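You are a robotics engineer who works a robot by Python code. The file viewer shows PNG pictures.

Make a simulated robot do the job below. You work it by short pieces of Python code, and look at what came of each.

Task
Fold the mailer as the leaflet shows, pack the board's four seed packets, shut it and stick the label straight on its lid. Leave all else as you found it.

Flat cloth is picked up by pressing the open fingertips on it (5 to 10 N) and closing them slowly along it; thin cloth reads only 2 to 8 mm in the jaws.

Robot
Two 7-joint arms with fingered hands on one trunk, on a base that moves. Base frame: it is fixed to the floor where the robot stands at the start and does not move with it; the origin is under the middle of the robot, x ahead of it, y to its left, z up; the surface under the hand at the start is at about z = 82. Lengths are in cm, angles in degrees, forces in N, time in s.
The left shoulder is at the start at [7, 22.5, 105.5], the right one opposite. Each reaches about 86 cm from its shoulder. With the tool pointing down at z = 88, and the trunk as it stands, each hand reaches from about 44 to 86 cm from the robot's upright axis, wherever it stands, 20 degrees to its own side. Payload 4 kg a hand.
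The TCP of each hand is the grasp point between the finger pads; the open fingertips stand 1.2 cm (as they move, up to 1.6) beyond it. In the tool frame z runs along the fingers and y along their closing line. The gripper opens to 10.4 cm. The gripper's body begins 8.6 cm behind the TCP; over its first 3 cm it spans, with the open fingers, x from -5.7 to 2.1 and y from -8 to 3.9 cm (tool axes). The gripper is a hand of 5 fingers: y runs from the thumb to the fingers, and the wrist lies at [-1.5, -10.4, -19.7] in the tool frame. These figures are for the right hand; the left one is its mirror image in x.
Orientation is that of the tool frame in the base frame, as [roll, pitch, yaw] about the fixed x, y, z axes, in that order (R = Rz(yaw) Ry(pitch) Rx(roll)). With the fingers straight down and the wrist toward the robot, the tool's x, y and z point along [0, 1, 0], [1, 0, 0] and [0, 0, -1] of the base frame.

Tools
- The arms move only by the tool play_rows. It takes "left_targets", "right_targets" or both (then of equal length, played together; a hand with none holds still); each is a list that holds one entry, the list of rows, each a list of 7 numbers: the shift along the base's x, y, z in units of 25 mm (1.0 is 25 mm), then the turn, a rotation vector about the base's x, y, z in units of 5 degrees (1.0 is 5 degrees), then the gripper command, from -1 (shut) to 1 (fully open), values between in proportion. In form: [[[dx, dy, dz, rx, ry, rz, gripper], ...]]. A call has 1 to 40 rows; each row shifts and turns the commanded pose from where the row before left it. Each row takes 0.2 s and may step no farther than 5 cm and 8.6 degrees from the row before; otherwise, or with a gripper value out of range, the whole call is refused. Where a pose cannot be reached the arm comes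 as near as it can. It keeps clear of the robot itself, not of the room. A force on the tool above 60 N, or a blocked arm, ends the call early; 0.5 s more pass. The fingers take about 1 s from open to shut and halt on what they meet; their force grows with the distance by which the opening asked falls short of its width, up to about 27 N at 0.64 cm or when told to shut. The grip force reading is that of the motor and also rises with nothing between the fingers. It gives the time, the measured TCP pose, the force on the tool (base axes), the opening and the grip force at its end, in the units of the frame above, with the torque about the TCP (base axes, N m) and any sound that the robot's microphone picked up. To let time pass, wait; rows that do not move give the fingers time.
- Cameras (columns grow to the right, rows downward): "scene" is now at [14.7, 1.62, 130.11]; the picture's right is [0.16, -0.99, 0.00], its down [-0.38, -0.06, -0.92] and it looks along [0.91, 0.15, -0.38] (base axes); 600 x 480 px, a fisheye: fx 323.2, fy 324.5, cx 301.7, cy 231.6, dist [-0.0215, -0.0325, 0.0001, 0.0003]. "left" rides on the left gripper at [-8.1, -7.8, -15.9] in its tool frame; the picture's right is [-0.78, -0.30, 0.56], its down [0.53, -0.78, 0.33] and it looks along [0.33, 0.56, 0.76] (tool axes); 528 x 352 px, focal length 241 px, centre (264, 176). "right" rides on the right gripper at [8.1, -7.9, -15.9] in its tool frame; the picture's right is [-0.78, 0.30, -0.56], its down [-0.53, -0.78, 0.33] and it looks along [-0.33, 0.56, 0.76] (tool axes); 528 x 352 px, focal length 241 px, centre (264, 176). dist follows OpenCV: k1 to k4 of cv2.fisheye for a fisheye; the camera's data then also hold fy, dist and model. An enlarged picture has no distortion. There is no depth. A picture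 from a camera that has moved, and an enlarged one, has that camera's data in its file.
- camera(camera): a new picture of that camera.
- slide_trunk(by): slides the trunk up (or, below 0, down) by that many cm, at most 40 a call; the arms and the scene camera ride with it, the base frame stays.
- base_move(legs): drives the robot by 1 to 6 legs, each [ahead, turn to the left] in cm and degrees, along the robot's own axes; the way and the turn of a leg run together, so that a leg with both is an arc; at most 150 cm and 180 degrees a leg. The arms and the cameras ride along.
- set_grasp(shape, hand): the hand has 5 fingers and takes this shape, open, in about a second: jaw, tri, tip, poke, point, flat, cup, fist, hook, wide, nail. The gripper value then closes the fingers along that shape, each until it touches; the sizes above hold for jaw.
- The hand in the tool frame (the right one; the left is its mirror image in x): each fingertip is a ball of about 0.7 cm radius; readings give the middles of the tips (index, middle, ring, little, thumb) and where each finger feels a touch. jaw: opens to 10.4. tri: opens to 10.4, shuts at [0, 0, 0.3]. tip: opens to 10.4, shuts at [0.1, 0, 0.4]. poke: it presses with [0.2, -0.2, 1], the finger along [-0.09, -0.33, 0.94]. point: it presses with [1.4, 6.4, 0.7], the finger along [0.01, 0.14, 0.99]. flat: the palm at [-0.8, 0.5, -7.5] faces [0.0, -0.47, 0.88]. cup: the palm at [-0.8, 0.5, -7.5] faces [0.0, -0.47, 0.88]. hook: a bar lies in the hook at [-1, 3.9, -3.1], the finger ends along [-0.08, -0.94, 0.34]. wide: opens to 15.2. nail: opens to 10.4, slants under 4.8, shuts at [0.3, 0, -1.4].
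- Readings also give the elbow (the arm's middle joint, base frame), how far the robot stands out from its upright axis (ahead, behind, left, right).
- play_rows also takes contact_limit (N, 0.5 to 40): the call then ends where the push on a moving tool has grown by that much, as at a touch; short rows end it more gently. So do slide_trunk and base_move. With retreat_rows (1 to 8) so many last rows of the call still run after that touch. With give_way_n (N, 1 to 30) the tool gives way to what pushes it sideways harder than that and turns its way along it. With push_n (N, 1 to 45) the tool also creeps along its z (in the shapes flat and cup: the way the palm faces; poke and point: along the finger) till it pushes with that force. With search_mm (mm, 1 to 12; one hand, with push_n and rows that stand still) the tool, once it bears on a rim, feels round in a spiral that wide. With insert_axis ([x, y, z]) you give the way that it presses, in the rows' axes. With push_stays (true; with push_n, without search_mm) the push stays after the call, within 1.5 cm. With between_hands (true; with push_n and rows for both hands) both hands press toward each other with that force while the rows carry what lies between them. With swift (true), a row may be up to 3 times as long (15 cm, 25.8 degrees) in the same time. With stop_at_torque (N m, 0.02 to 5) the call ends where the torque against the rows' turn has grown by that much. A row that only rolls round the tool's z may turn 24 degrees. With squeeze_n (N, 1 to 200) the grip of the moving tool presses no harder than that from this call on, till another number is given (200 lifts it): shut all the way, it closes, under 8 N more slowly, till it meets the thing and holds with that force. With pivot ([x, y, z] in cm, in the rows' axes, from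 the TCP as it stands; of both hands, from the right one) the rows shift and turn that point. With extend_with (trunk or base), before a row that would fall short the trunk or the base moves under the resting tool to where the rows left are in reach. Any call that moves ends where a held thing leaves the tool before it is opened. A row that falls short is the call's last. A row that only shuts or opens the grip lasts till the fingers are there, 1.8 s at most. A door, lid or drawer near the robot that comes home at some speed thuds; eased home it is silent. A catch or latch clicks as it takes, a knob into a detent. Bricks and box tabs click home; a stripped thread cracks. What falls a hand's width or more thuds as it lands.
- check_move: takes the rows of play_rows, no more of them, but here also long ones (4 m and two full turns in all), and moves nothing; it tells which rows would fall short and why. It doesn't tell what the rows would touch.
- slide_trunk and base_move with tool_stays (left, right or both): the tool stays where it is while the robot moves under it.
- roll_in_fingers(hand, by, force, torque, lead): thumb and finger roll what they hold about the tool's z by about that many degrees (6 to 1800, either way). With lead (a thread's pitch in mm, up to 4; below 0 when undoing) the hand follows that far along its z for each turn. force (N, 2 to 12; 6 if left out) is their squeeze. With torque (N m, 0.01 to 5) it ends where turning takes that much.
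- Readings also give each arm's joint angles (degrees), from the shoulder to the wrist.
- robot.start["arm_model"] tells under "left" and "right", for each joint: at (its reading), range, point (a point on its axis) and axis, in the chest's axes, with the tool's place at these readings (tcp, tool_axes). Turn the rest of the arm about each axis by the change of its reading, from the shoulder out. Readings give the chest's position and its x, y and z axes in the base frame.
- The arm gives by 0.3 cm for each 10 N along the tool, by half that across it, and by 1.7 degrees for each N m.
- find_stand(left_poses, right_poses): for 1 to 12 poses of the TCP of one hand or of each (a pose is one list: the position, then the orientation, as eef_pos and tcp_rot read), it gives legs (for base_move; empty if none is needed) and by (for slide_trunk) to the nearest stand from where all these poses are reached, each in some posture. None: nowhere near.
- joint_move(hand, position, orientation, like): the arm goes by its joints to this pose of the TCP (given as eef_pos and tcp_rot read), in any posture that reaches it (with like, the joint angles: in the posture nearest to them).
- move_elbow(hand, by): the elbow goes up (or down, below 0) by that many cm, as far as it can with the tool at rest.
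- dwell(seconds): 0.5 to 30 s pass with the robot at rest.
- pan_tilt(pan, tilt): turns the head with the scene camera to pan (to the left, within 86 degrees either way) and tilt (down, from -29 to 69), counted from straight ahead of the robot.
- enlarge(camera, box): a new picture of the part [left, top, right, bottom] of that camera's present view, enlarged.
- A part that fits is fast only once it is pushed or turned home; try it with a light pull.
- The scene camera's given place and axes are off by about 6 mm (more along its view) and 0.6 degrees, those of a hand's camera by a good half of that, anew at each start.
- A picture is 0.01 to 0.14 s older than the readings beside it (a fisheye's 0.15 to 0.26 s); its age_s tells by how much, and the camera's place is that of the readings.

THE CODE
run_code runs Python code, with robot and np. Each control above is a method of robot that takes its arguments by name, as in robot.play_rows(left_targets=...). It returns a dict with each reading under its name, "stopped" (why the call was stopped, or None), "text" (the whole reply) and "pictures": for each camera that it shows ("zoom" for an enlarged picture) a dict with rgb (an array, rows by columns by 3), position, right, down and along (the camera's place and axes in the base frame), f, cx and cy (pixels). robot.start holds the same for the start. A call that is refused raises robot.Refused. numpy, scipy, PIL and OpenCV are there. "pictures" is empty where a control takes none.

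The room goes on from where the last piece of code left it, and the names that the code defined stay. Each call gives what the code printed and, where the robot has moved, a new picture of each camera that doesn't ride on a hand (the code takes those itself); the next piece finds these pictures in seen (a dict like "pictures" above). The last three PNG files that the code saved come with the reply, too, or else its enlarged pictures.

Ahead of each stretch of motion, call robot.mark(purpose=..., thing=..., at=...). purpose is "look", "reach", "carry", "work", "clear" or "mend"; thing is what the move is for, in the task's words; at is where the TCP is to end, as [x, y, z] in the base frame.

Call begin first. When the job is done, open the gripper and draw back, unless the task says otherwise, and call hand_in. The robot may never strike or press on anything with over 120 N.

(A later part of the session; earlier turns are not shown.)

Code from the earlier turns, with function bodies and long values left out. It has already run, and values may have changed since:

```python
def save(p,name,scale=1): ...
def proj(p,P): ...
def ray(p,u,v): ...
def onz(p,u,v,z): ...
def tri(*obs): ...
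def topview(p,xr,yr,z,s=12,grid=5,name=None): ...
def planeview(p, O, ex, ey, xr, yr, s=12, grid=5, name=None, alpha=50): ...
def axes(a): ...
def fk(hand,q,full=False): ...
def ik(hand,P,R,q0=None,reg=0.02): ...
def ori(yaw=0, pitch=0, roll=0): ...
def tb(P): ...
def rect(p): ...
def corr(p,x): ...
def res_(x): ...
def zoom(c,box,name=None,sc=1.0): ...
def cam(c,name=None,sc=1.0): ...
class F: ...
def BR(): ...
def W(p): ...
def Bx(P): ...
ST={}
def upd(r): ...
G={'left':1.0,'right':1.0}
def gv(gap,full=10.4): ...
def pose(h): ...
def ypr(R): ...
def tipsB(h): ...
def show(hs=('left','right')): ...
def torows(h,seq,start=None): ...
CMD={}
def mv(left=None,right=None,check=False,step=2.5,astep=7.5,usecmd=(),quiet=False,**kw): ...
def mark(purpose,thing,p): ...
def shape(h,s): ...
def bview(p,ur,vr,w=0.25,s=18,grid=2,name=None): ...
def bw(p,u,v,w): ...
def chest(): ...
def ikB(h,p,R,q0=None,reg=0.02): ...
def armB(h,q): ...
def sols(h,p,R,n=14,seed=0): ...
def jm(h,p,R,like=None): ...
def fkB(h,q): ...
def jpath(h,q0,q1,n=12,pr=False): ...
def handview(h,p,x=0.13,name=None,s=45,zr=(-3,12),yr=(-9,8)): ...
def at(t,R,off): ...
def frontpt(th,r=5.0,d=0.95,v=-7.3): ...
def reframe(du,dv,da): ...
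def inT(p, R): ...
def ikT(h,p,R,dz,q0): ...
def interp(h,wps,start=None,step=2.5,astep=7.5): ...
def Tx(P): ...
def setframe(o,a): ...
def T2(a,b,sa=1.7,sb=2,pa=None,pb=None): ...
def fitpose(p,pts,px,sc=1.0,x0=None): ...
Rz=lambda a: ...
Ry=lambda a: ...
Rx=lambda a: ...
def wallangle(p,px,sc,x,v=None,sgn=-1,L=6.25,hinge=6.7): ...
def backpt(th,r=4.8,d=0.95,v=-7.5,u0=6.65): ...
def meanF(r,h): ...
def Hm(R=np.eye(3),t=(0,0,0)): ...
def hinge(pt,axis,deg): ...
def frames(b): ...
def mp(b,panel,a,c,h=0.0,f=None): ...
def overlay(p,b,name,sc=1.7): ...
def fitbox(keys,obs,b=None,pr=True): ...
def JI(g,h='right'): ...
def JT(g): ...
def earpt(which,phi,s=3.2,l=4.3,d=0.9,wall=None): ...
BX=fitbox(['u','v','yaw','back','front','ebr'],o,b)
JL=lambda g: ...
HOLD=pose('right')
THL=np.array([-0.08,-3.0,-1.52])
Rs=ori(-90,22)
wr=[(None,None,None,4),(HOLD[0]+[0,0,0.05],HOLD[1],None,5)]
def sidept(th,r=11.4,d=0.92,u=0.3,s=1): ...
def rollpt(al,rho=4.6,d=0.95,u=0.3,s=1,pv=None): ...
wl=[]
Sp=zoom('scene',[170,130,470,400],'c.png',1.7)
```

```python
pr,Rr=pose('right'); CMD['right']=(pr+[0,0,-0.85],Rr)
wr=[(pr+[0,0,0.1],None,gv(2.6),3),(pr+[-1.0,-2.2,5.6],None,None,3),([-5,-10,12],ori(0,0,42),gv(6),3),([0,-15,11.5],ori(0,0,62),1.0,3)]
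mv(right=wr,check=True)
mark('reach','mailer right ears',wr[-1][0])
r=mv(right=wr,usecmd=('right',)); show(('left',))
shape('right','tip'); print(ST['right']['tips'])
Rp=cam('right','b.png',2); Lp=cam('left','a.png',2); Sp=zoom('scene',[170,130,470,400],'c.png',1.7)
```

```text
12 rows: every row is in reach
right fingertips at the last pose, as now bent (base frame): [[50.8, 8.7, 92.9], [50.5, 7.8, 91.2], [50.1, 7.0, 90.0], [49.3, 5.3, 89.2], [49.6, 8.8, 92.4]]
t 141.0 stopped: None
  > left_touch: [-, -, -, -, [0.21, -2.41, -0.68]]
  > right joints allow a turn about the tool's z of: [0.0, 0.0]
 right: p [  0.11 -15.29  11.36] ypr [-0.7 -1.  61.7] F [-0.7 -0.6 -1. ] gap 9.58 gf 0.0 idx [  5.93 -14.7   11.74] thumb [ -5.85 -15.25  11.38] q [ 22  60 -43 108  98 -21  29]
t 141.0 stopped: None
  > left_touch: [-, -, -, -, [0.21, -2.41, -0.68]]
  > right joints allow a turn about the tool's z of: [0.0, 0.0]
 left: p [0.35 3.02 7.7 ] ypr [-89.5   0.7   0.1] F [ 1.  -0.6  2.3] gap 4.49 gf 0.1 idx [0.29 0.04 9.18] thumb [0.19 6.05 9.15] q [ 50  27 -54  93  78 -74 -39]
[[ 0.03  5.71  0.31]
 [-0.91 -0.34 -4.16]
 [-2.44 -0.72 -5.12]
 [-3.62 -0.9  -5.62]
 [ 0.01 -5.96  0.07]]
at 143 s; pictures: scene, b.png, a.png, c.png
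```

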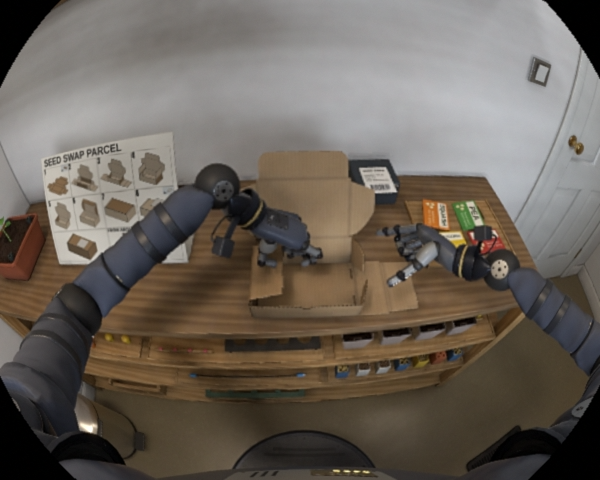

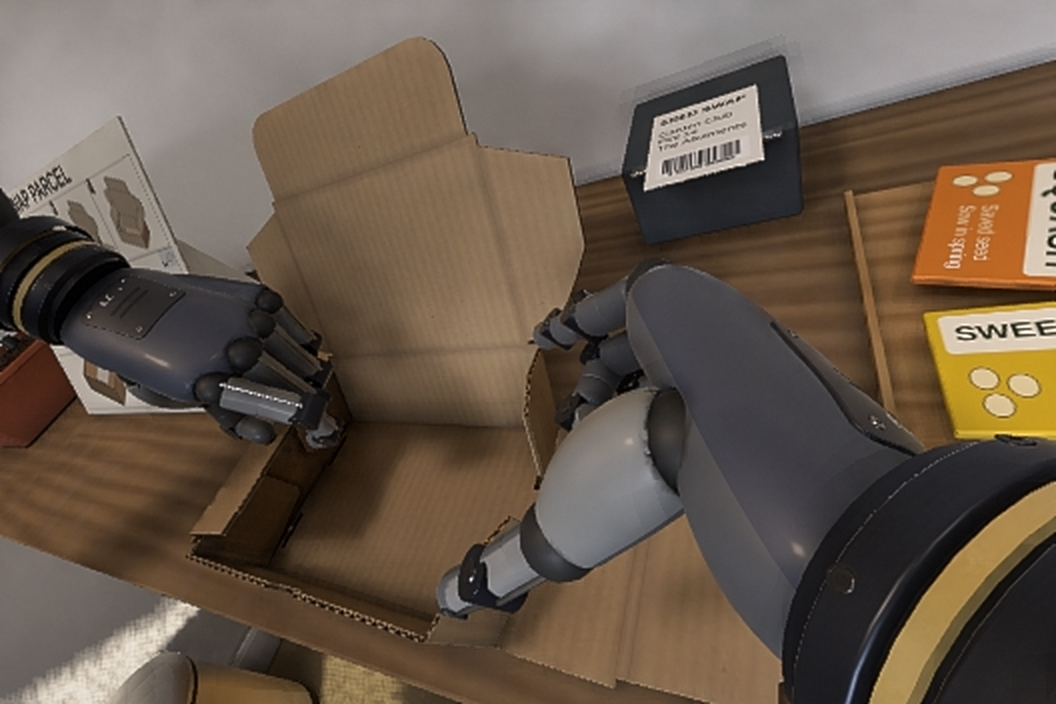

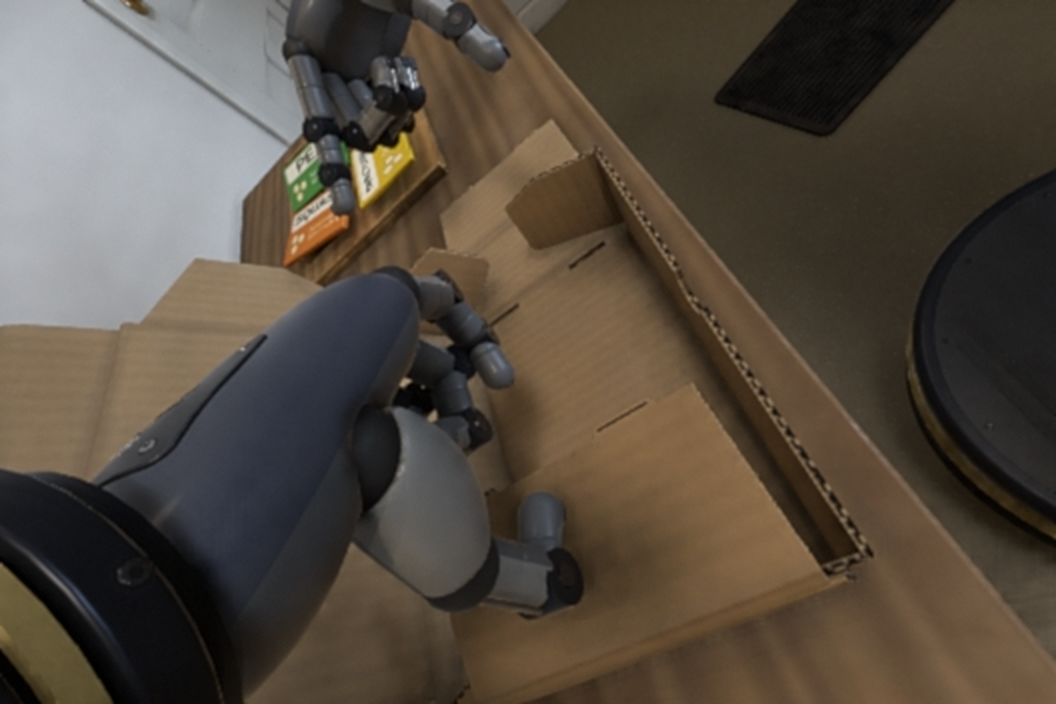

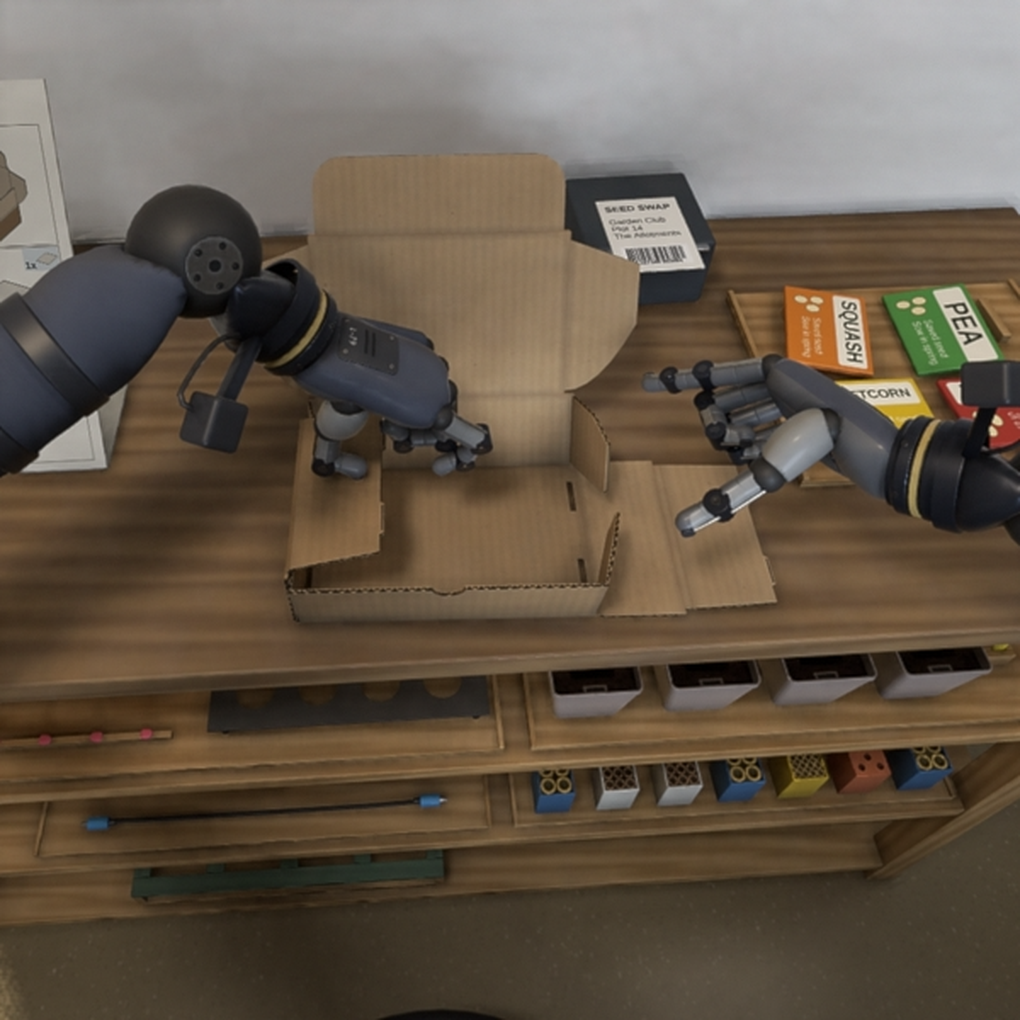

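```python
o=[(Sp,1.7,'floor',(3.52,-10.2,.14),(572,495)),(Sp,1.7,'ir',(6.05,-23.85,.14),(735,467)),(Sp,1.7,'ir',(-6.05,-23.85,.14),(777,602)),(Lp,2,'floor',(-3.52,-10.2,.14),(587,256)),(Lp,2,'ir',(-6.05,-23.85,.14),(553,120)),
 (Sp,1.7,'floor',(-6.8,10.8,-.14),(296,621)),
 (Sp,1.7,'lid',(25.65,9.6),(308,237)),(Sp,1.7,'lid',(25.65,-9.6),(568,231)),(Sp,1.7,'dr',(23.35,-15),(640,265)),(Rp,2,'dr',(23.35,-15),(569,158)),(Rp,2,'lid',(25.65,-9.6),(474,133)),(Lp,2,'dr',(23.35,-15),(197,259)),
 (Sp,1.7,'front',(-13,-10.45),(606,585)),(Sp,1.7,'front',(-13,10.45),(287,589)),(Lp,2,'front',(-13,-10.45),(597,148)),(Lp,2,'front',(-13,10.45),(869,553)),(Rp,2,'front',(-13,-10.45),(421,640)),
 (Lp,2,'efr',(-11.3,-16.6),(506,209)),(Lp,2,'efr',(-7.15,-16.5),(534,248)),(Sp,1.7,'efr',(-11.3,-16.6),(617,514)),(Lp,2,'ebr',(11.3,-16.6),(487,260)),(Sp,1.7,'ebr',(11.3,-16.6),(607,441)),(Sp,1.7,'ebr',(7.15,-16.5),(606,490))]
BX.update(sl=90,tl=30,il=42)
b=fitbox(['u','v','yaw','back','lid','front','ebr','efr'],o)
overlay(Rp,b,'b.png',2); overlay(Lp,b,'a.png',2)
for k,sg in (('ebr',1),('efr',-1)): print(k,[np.round(mp(b,k,sg*a,-c),2) for a,c in ((12.6,14.2),(11.95,15.4),(11.3,16.6))])
```

```text
{'u': 0.16, 'v': 0.15, 'yaw': -0.02, 'back': 62.01, 'lid': 1.0, 'front': 81.46, 'ebr': 74.71, 'efr': 73.04} res cm [0.05 0.1  0.06 0.03 0.17 0.1  0.16 0.21 0.2  0.07 0.29 0.46 0.08 0.04
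 0.14 0.45 0.02 0.07 0.19 0.16 3.86 0.04 0.23]
ebr [array([  6.43, -11.29,   7.05]), array([  5.11, -11.61,   7.02]), array([  3.78, -11.92,   6.99])]
efr [array([ -3.87, -11.39,   6.51]), array([ -2.64, -11.74,   6.03]), array([ -1.41, -12.09,   5.56])]
at 143 s; pictures: b.png, a.png
```

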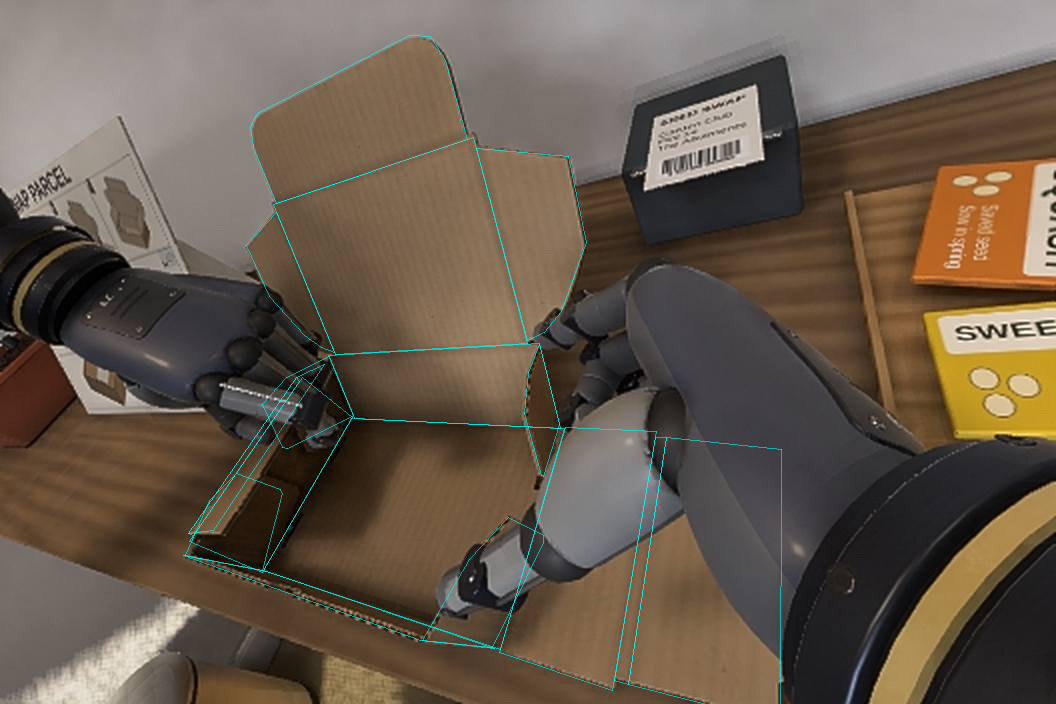

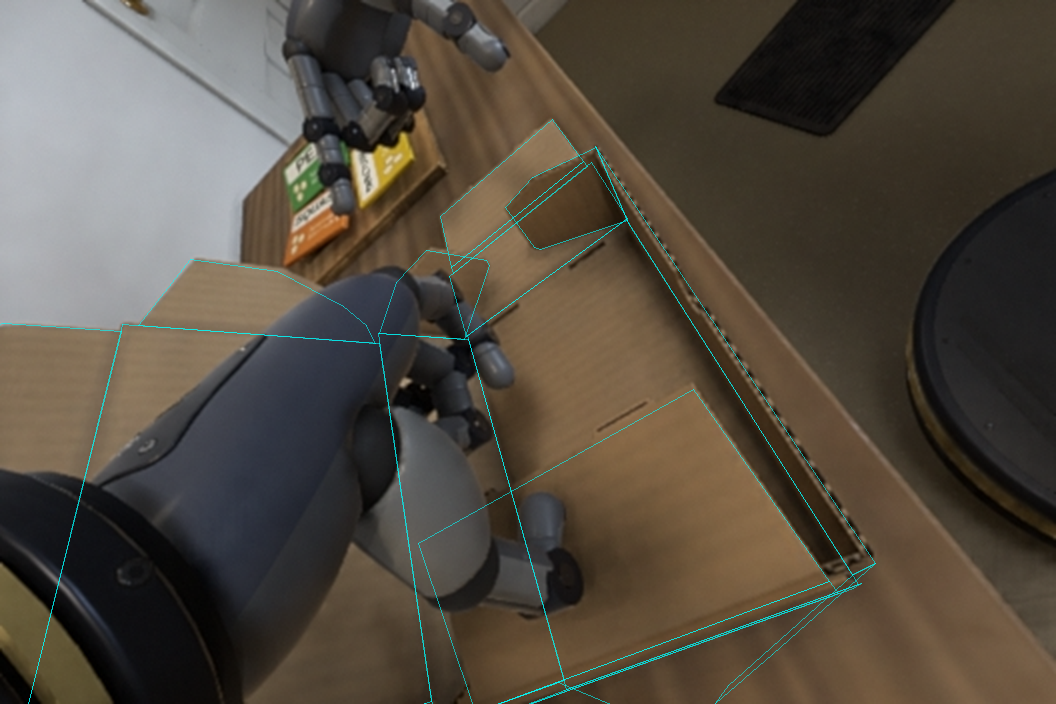

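```python
BX=b; BX['lid']=0
def twotips(thb,thf,lift=0.0,roll=68,sl=0.42):
    bb=dict(BX); bb.update(back=thb,front=thf); out=[]
    for k,sg in (('ebr',1),('efr',-1)):
        A=mp(bb,k,sg*12.6,-14.2); C=mp(bb,k,sg*11.3,-16.6); P=A+(C-A)*sl; t=(C-A)/np.linalg.norm(C-A)
        n=np.array([0,0,1.])-t*t[2]; n/=np.linalg.norm(n); out.append(P+(0.74+lift)*n)
    z=np.array([0,np.sin(np.radians(roll)),-np.cos(np.radians(roll))])
    I=out[0]+0.5*z+[-0.3,0,0]; T=out[1]+0.5*z+[0.15,0,0]
    y=I-T; d=np.linalg.norm(y); y/=d; z=z-y*(y@z); z/=np.linalg.norm(z); R=np.array([np.cross(y,z),y,z]).T
    return (I+T)/2-0.25*z,R,gv(d-1.42),I,T
for a in ((62,81),(70,83),(80,86),(90,90)):
    p,R,g,I,T=twotips(*a); print(np.round(p,2),ypr(R),round((g+1)*5.2,2),np.round(I,2),np.round(T,2))
p1,R1,g1,_,_=twotips(62,81,1.0); p0,R0_,g0,_,_=twotips(62,81,-0.4)
mv(right=[(p1+[0,-1,1],R1,g1,3),(p1,R1,g1,2),(p0,R0_,g0,2)],check=True)
mark('reach','mailer right ears',p0)
r=mv(right=[(p1+[0,-1,1],R1,g1,3),(p1,R1,g1,2),(None,None,None,1)]); print(ST['right']['tips'])
Rp=cam('right','b.png',2); Lp=cam('left','a.png',2); Sp=zoom('scene',[290,200,420,330],'c.png',1.6)
```

```text
[  1.25 -11.43   7.2 ] [18.3 18.2 66.9] 6.14 [  5.   -11.1    7.57] [ -2.49 -11.29   6.65]
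[  0.85 -11.44   6.99] [18.6 18.4 66.9] 4.86 [  3.96 -11.12   7.28] [ -2.26 -11.3    6.51]
[  0.4  -11.46   6.6 ] [15.  14.  67.3] 3.27 [  2.74 -11.15   6.72] [ -1.93 -11.31   6.28]
[  0.07 -11.49   6.05] [ 2.6  0.  68. ] 1.72 [  1.63 -11.18   5.96] [ -1.5  -11.33   5.96]
7 rows: every row is in reach
right fingertips at the last pose, as now bent (base frame): [[58.2, 9.8, 89.3], [50.6, 7.3, 89.6], [50.0, 6.1, 88.4], [49.7, 5.1, 87.6], [47.2, 13.6, 88.0]]
t 146.7 stopped: None
  > left_touch: [-, -, -, -, [0.22, -2.57, -0.58]]
  > right joints allow a turn about the tool's z of: [0.0, -160.0]
 right: p [  1.4  -11.27   8.24] ypr [20.7 19.8 66.6] F [ 0.5  0.2 -0.7] gap 5.41 gf 0.1 idx [  4.85 -10.68   8.54] thumb [ -2.17 -11.13   7.74] q [ 14  44 -33  99 112 -25  -1]
[[ 0.01  3.48  0.48]
 [-0.93 -0.44 -4.67]
 [-2.44 -0.74 -5.51]
 [-3.61 -0.81 -6.21]
 [ 0.1  -3.6   0.28]]
at 147 s; pictures: scene, b.png, a.png, c.png
```

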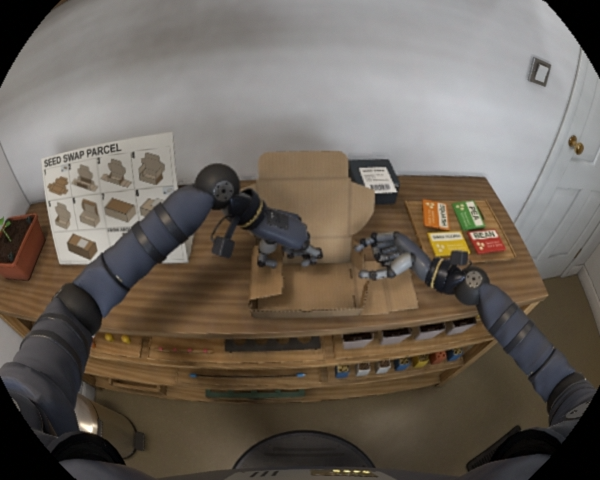

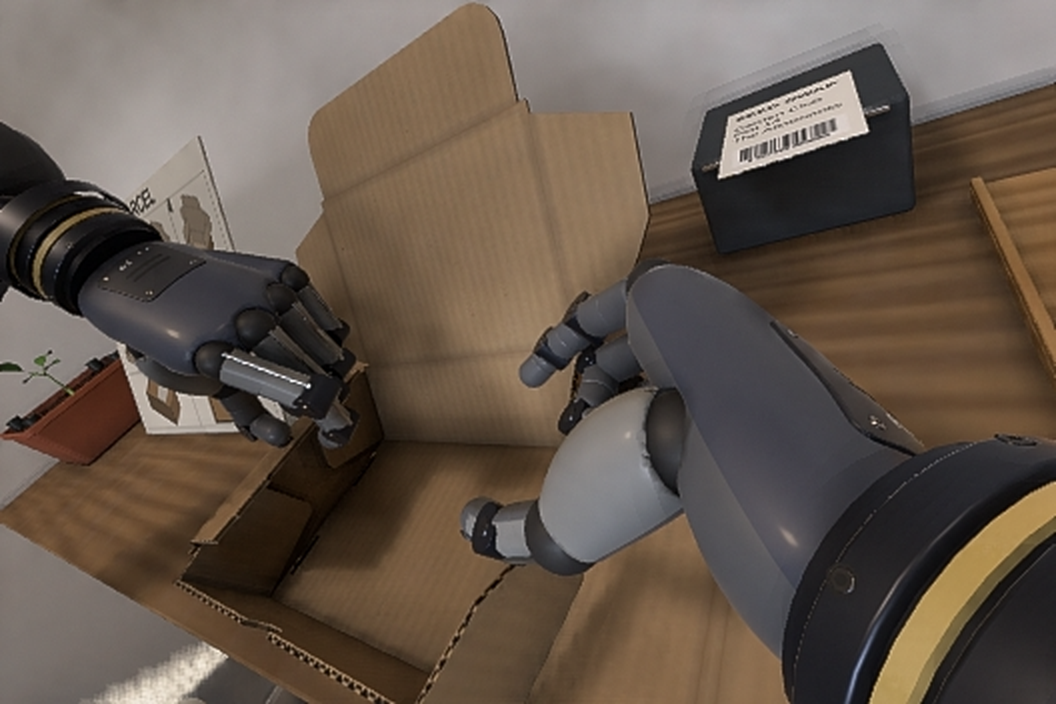

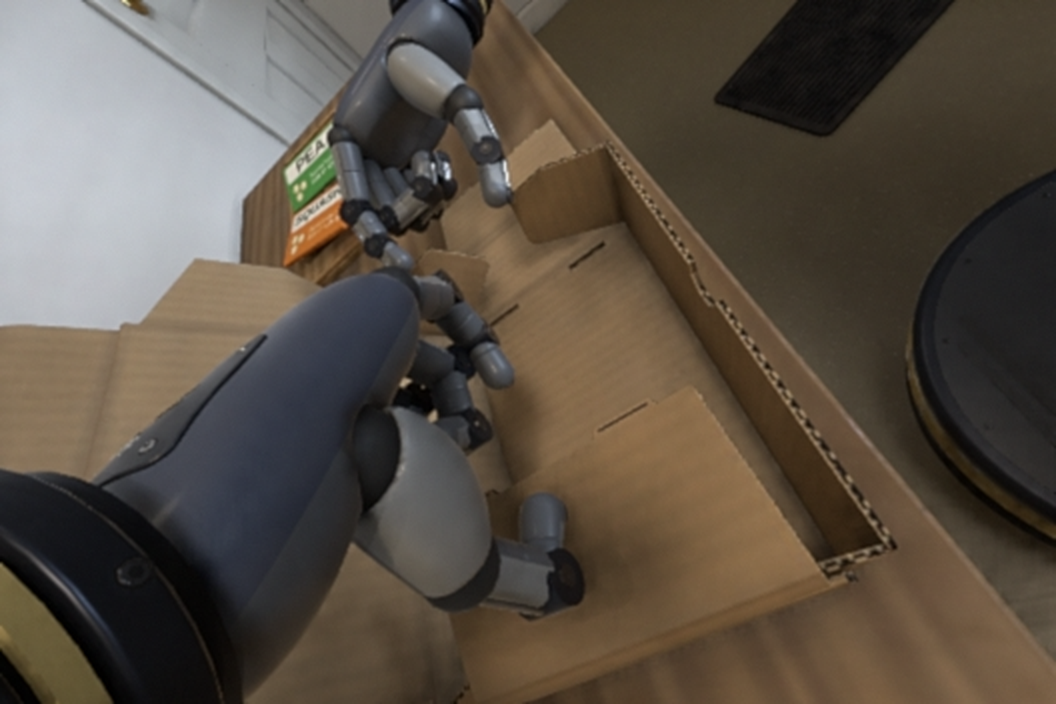

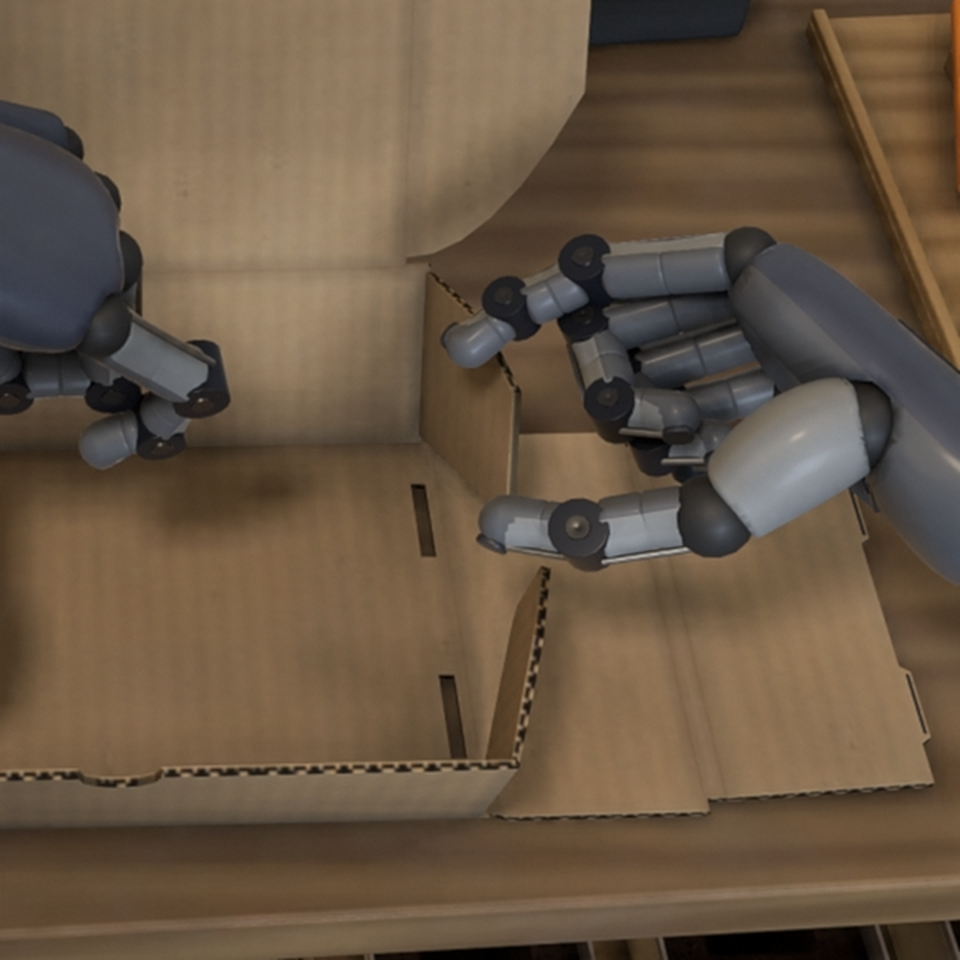

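```python
o=[(Lp,2,'front',(-13,-10.45),(609,143)),(Lp,2,'front',(-13,10.45),(893,545)),(Rp,2,'front',(-13,10.45),(177,583)),(Sp,1.6,'front',(-13,-10.45),(518,766)),(Sp,1.6,'efr',(-11.3,-16.6),(546,569)),(Sp,1.6,'ebr',(11.3,-16.6),(518,392)),(Sp,1.6,'ebr',(12.9,-10.45),(429,266)),(Lp,2,'ebr',(11.3,-16.6),(487,260)),(Lp,2,'efr',(-7.15,-16.5),(532,242))]
BX=fitbox(['back','front','ebr','efr'],o)
for k,sg in (('ebr',1),('efr',-1)): print(k,[np.round(mp(BX,k,sg*a,-c),2) for a,c in ((12.6,14.2),(11.95,15.4),(11.3,16.6))])
thb0,thf0=BX['back'],BX['front']-2
p1,R1,g1,I,T=twotips(thb0,thf0,0.5); p0,R0_,g0,_,_=twotips(thb0,thf0,-0.5); print(I,T)
r=mv(right=[(p1,R1,g1,2)],quiet=True)
r=mv(right=[(p0,R0_,g1,4)],contact_limit=2.0); print(np.round(tipsB('right'),2))
Lp=cam('left','a.png',2); Sp=zoom('scene',[290,200,420,330],'c.png',1.6)
```

```text
{'back': 64.72, 'front': 74.93, 'ebr': 75.49, 'efr': 72.74} res cm [0.22 0.5  0.57 0.11 0.02 0.24 0.04 3.5  0.1 ]
ebr [array([  6.1 , -11.24,   7.03]), array([  4.77, -11.54,   6.93]), array([  3.44, -11.84,   6.84])]
efr [array([ -4.62, -11.41,   6.77]), array([ -3.34, -11.77,   6.44]), array([ -2.07, -12.12,   6.11])]
[  4.59927856 -11.04817852   7.99832839] [ -3.37038038 -11.31479361   7.61744387]
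t 148.9 stopped: stopped in row 4 (right hand): the force on the tool changed by as much as was asked; the commanded pose now lies on the row's line, as far along as the tool got
  > left_touch: [-, -, -, -, [0.19, -2.53, -0.68]]
  > right_touch: [-, -, -, -, [-0.65, -4.55, -0.39]]
  > right joints allow a turn about the tool's z of: [0.0, -160.0]
  > stopped in row 4 (right hand): the force on the tool changed by as much as was asked; the commanded pose now lies on the row's line, as far along as the tool got
 right: p [  0.64 -11.21   7.19] ypr [ 8.   6.8 67.6] F [ 1.2 -1.2  2.3] gap 6.61 gf 0.0 idx [  4.62 -10.71   7.25] thumb [ -3.39 -11.08   6.96] q [ 15  47 -37 100 109 -22   7]
[[  4.62 -10.71   7.25]
 [  0.3  -15.9    8.08]
 [  0.09 -17.25   6.99]
 [  0.09 -18.34   6.17]
 [ -3.39 -11.08   6.96]]
at 149 s; pictures: scene, a.png, c.png
```

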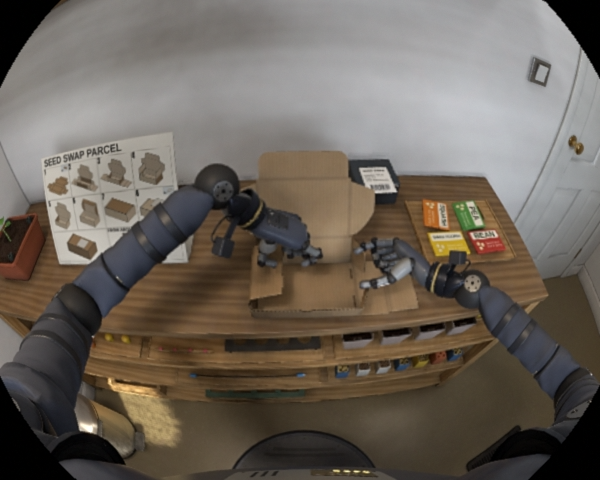

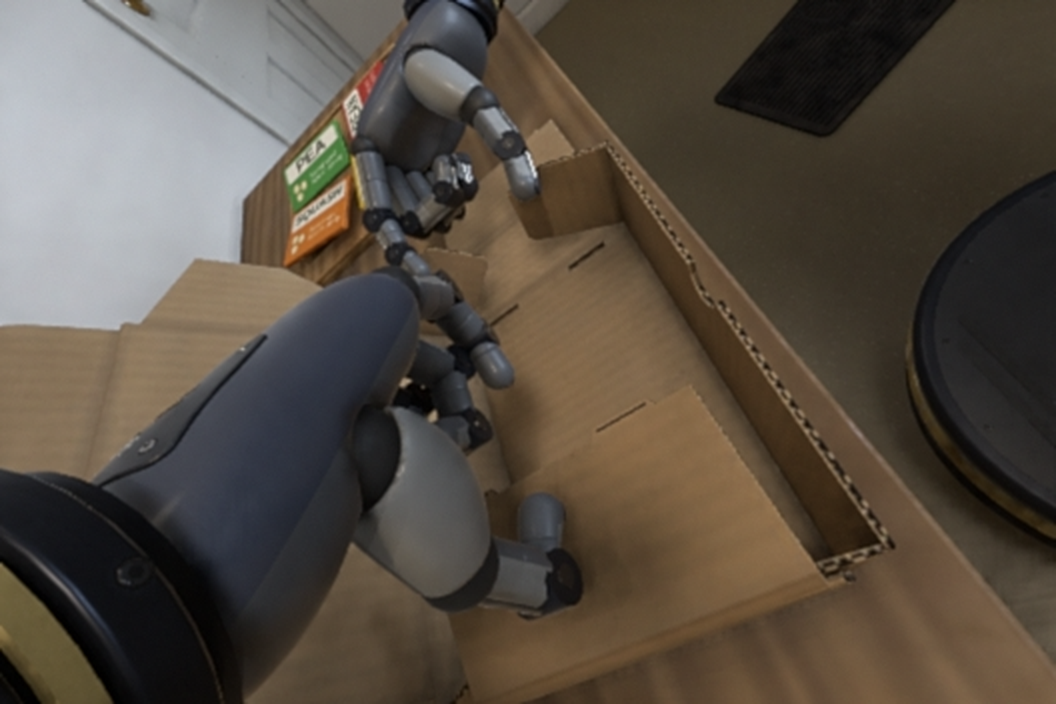

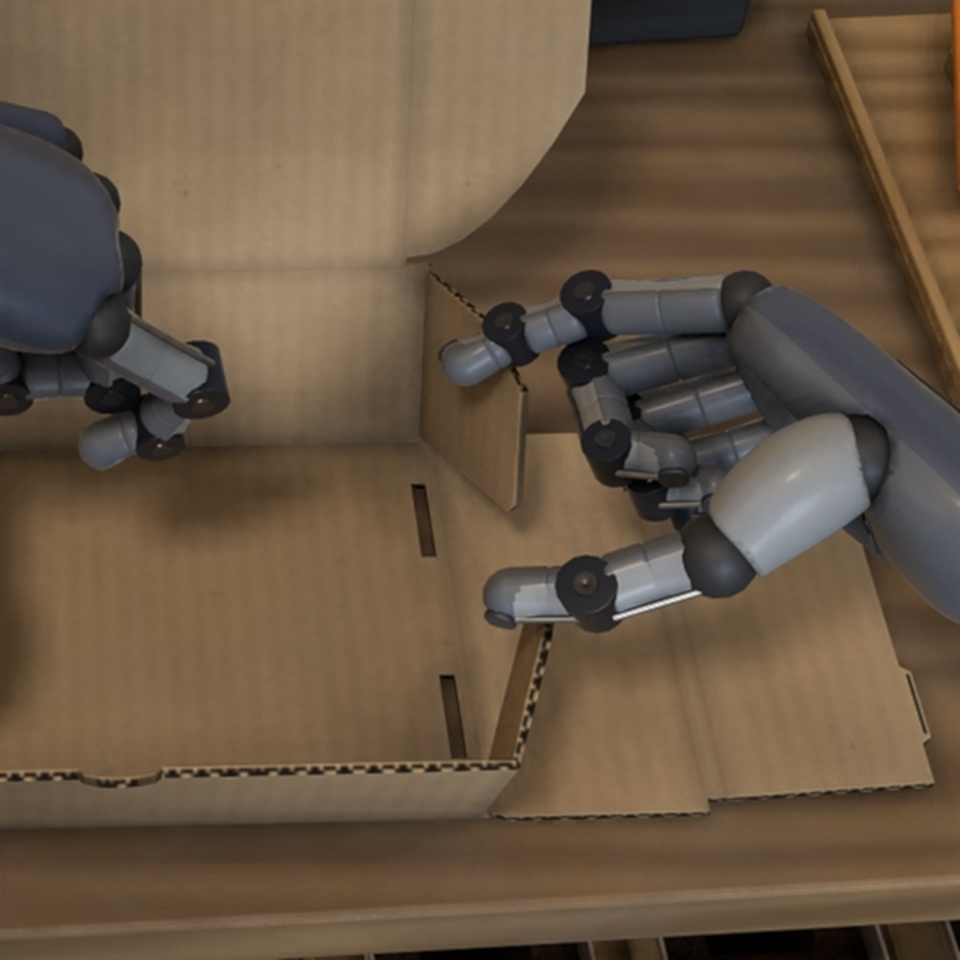

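```python
wr=[]
for k in np.linspace(0,1,9)[1:]:
    p,R,g,I,T=twotips(64+25.5*k,74+15.5*k,-0.27); wr.append((p+[0,0.25,0],R,g,1))
wr.append((None,None,None,2)); print(I,T)
pl,Rl=pose('left')
mark('work','stand the mailer walls upright by the right ears',wr[-2][0])
r=mv(right=wr,left=[(pl+[0,0.25,0.5],None,None,2)]); print(np.round(tipsB('right'),2))
Rp=cam('right','b.png',2); Lp=cam('left','a.png',2); Sp=zoom('scene',[230,150,420,340],'c.png',1.6)
```

```text
[  1.78590285 -11.08366969   5.7618327 ] [ -1.68406677 -11.3115026    5.76126309]
t 151.1 stopped: stopped in row 9 (right hand): the held thing left the tool; the commanded pose is now the measured one
  > left_touch: [-, -, -, -, [0.24, -2.51, -0.57]]
  > left joints allow a turn about the tool's z of: [140.0, -120.0]
  > right joints allow a turn about the tool's z of: [0.0, -150.0]
  > stopped in row 9 (right hand): the held thing left the tool; the commanded pose is now the measured one
 left: p [0.33 3.35 8.21] ypr [-89.6   0.8   0. ] F [-0.5  0.5  1.5] gap 4.52 gf 0.0 idx [0.27 0.37 9.69] thumb [0.22 6.49 9.61] q [ 50  28 -54  93  78 -74 -39]
 right: p [-1.000e-02 -1.125e+01  6.110e+00] ypr [ 6.8  4.  68. ] F [-0.2 -0.2 -0.1] gap 1.42 gf 25.4 idx [  0.57 -11.07   6.3 ] thumb [ -0.34 -11.3    6.27] q [ 14  46 -36  98 111 -25   4]
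[[  0.57 -11.07   6.3 ]
 [ -0.2  -16.7    7.28]
 [ -0.37 -18.03   6.13]
 [ -0.2  -18.92   5.29]
 [ -0.34 -11.3    6.27]]
at 152 s; pictures: scene, b.png, a.png, c.png
```

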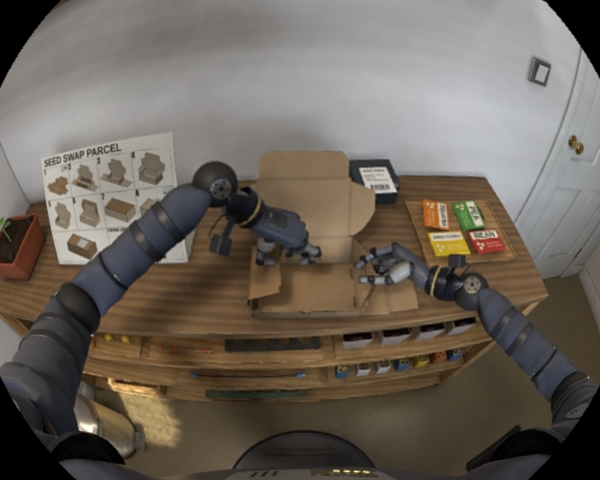

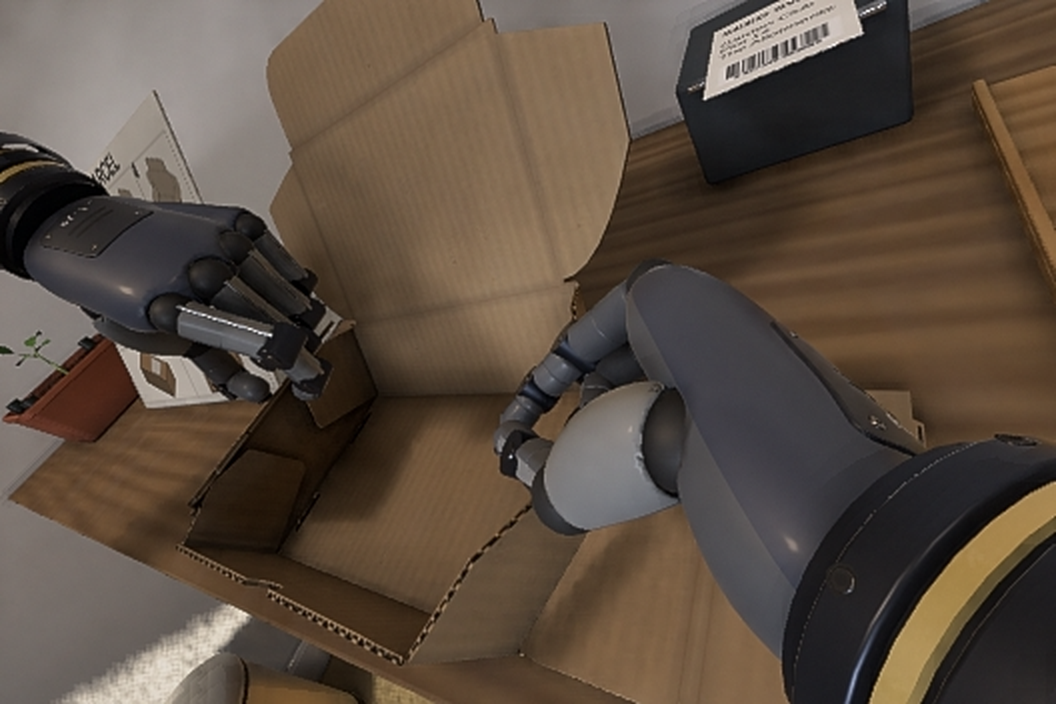

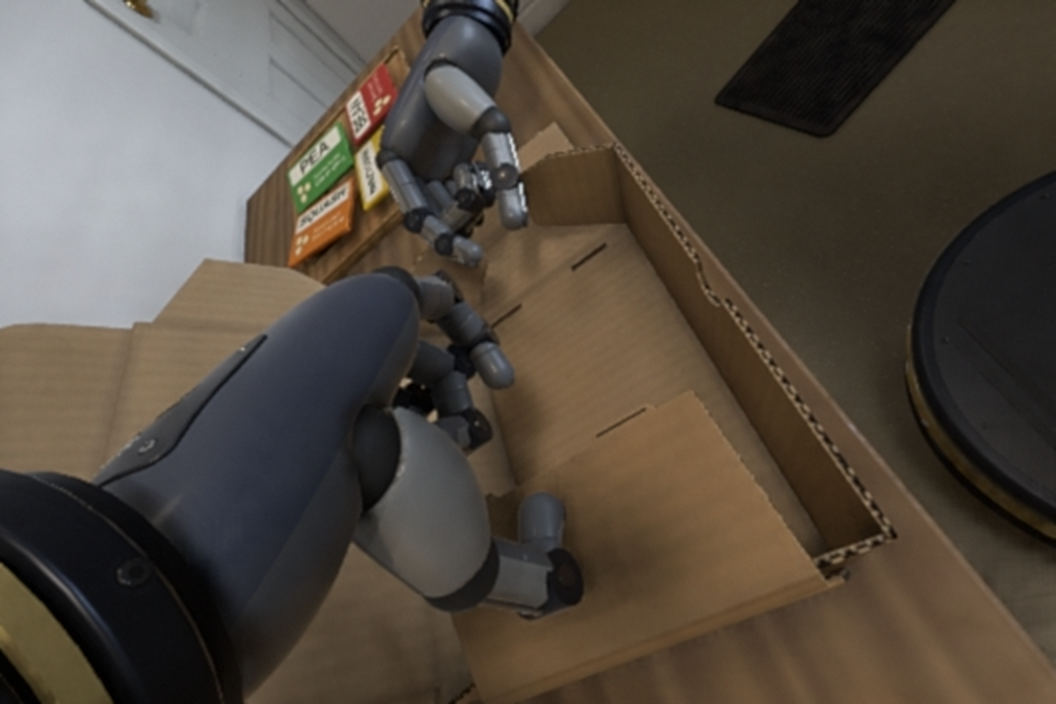

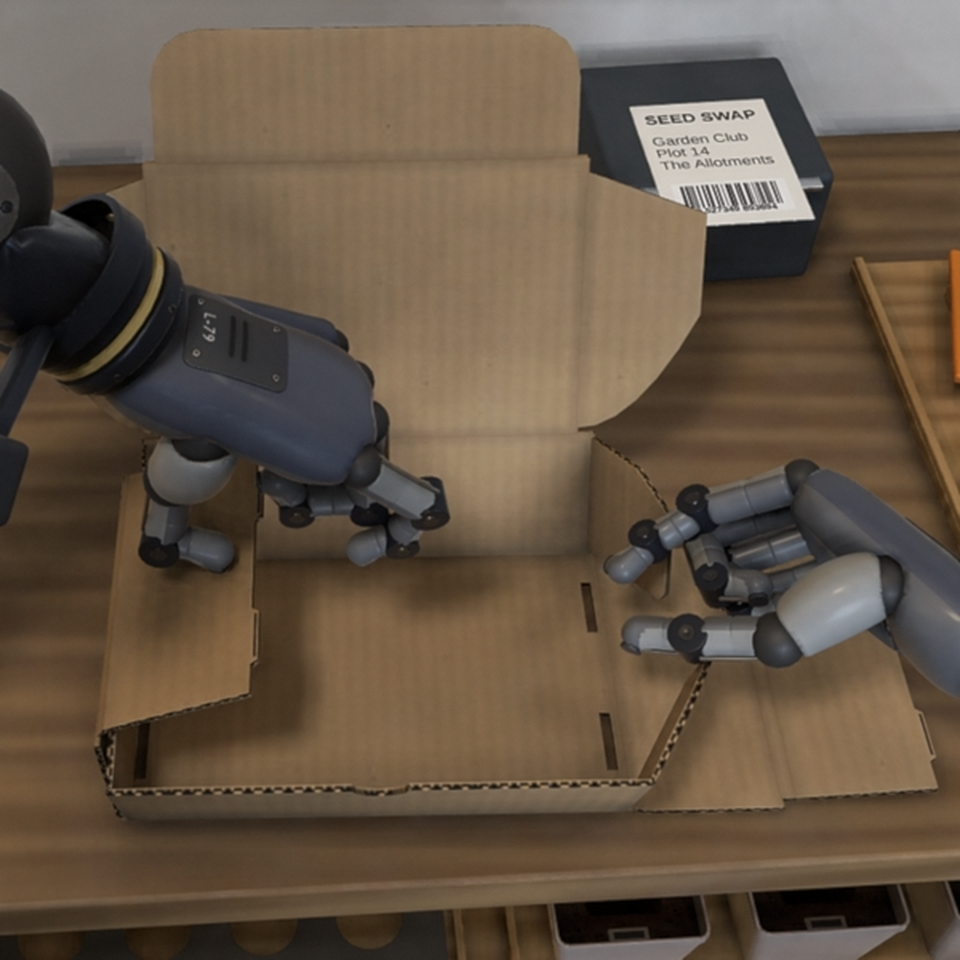

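```python
show(['left','right'])
ps=zoom('scene',[170,130,470,400],'s.png',1.7)
pl=cam('left','l.png',2)
pr=cam('right','r.png',2)
print(BX)
print(G, CMD)
import inspect
```

```text
t 151.1 stopped: stopped in row 9 (right hand): the held thing left the tool; the commanded pose is now the measured one
  > left_touch: [-, -, -, -, [0.24, -2.51, -0.57]]
  > left joints allow a turn about the tool's z of: [140.0, -120.0]
  > right joints allow a turn about the tool's z of: [0.0, -150.0]
  > stopped in row 9 (right hand): the held thing left the tool; the commanded pose is now the measured one
 left: p [0.33 3.35 8.21] ypr [-89.6   0.8   0. ] F [-0.5  0.5  1.5] gap 4.52 gf 0.0 idx [0.27 0.37 9.69] thumb [0.22 6.49 9.61] q [ 50  28 -54  93  78 -74 -39]
 right: p [-1.000e-02 -1.125e+01  6.110e+00] ypr [ 6.8  4.  68. ] F [-0.2 -0.2 -0.1] gap 1.42 gf 25.4 idx [  0.57 -11.07   6.3 ] thumb [ -0.34 -11.3    6.27] q [ 14  46 -36  98 111 -25   4]
{'u': np.float64(0.1631753488457974), 'v': np.float64(0.15081689245598978), 'w': 0, 'yaw': np.float64(-0.022562176384147148), 'pitch': 0, 'roll': 0, 'front': np.float64(74.92691781728516), 'back': np.float64(64.71583180489412), 'lid': 0, 'tuck': 0, 'dl': 0, 'dr': 0, 'efl': 72, 'efr': np.float64(72.74173413706896), 'ebl': 70, 'ebr': np.float64(75.48704230570242), 'sl': 90, 'sr': 0, 'tl': 30, 'tr': 0, 'il': 42, 'ir': 0}
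{'left': -0.1346153846153847, 'right': -0.6043382294597128} {'left': (array([0.44014959, 3.40948447, 8.35      ]), array([[ 9.99971540e-01,  7.54370888e-03,  1.05336892e-04],
       [ 7.54444428e-03, -9.99874067e-01, -1.39617830e-02],
       [ 0.00000000e+00,  1.39621803e-02, -9.99902524e-01]])), 'right': (array([  0.06608473, -11.17881429,   5.85537495]), array([[-2.47407215e-02,  9.97851413e-01, -6.06667405e-02],
       [ 3.74491927e-01,  6.55174013e-02,  9.24912573e-01],
       [ 9.26900045e-01,  1.63799775e-04, -3.75308246e-01]]))}
at 152 s; pictures: s.png, l.png, r.png
```

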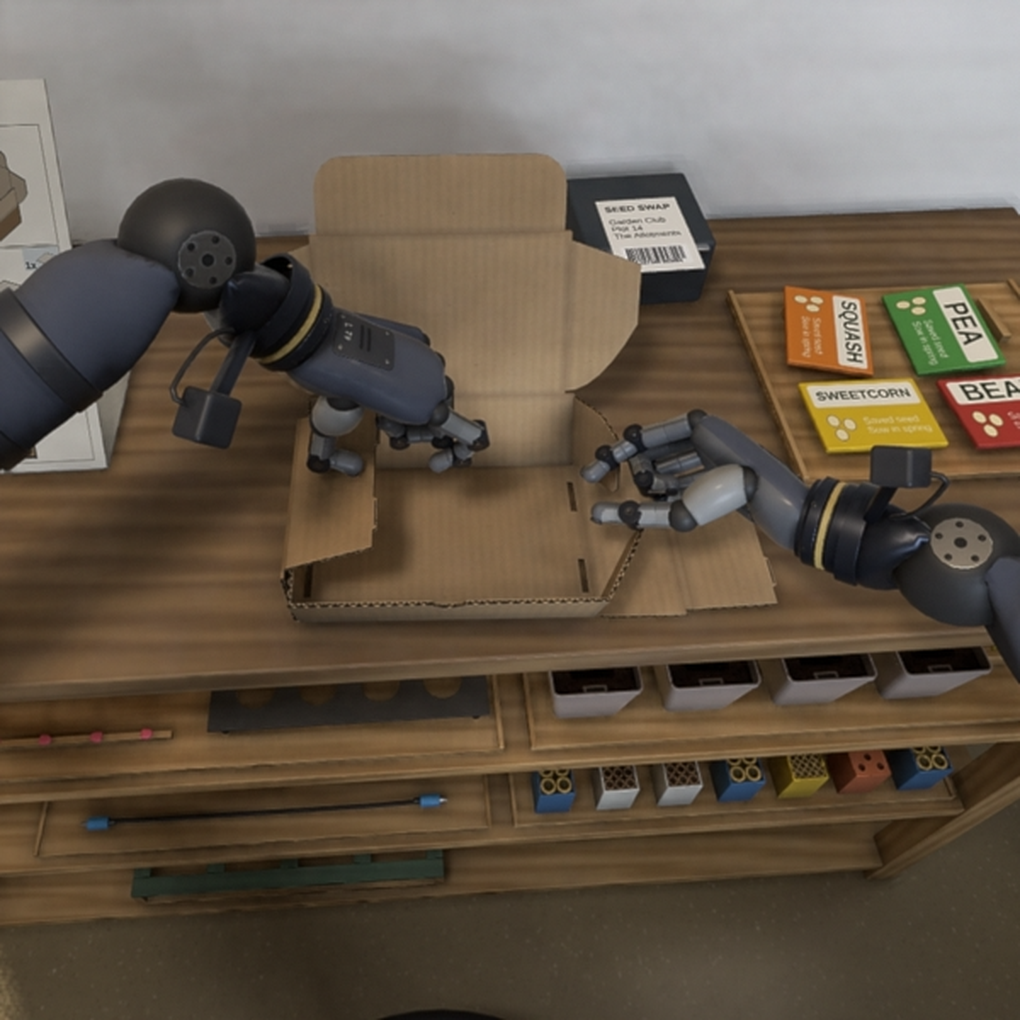

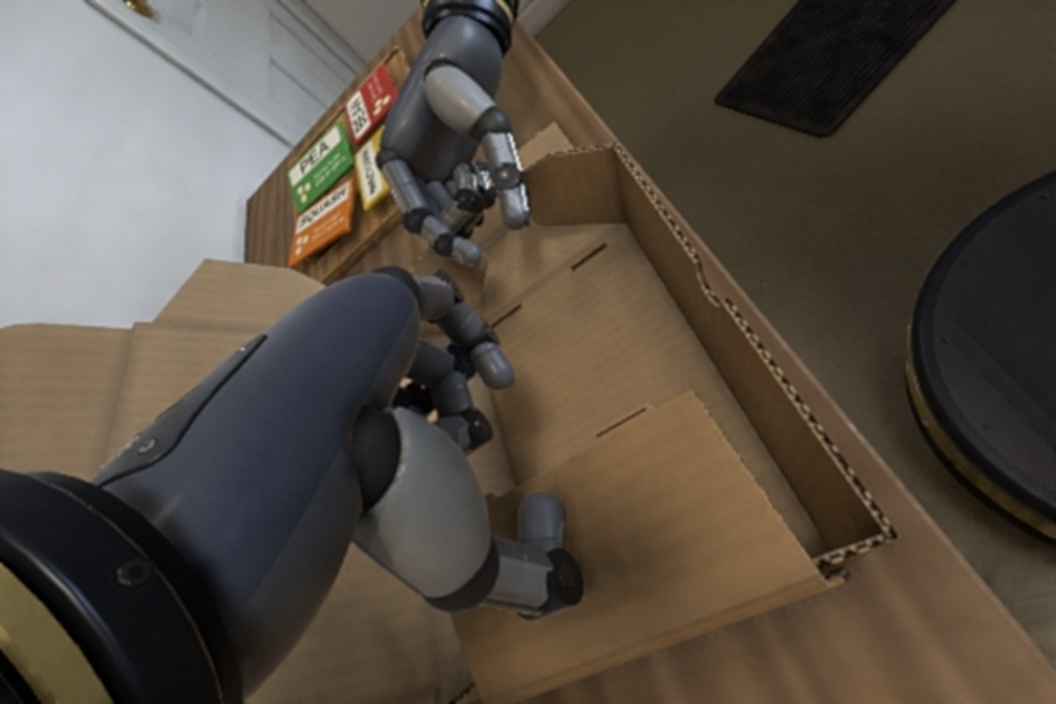

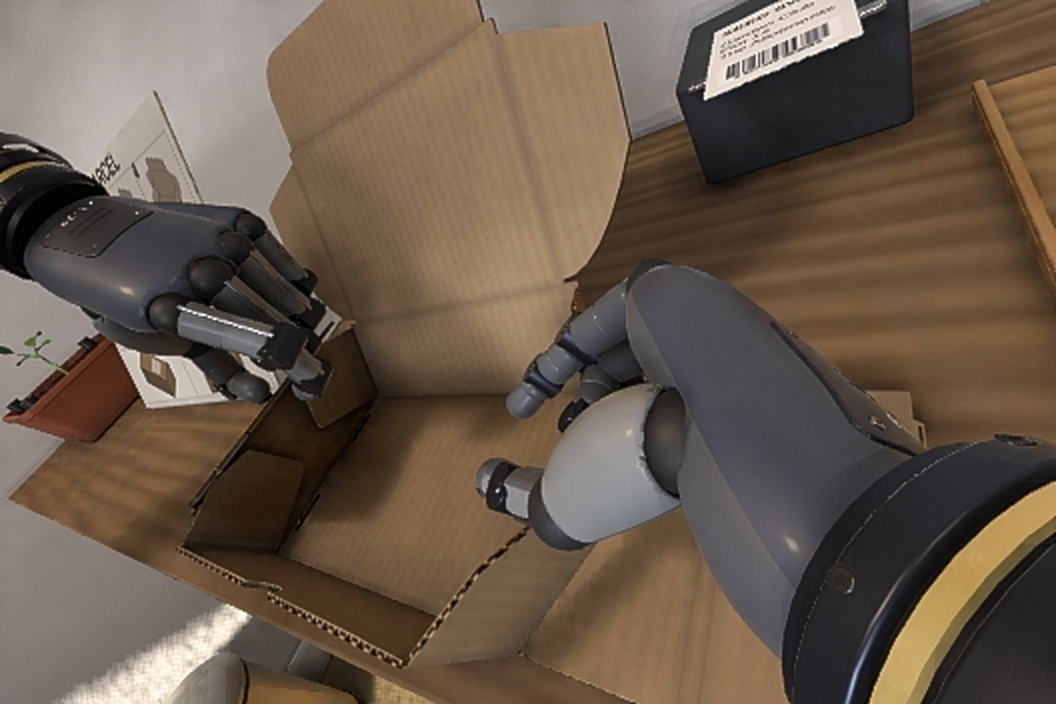

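```python
z1=zoom('right',[70,140,220,300],'z1.png',2.5)
z2=zoom('scene',[240,220,380,320],'z2.png',2)
z3=zoom('left',[330,150,470,350],'z3.png',2.5)
r=robot.dwell(seconds=0.5) if False else None
print(tipsB('right'))
```

```text
[[  0.5691646  -11.07324243   6.30323929]
 [ -0.2013905  -16.70109736   7.28354215]
 [ -0.36916803 -18.02809461   6.12529822]
 [ -0.19868324 -18.91737041   5.29305818]
 [ -0.33951281 -11.29764273   6.27408674]]
at 152 s; pictures: z1.png, z2.png, z3.png
```

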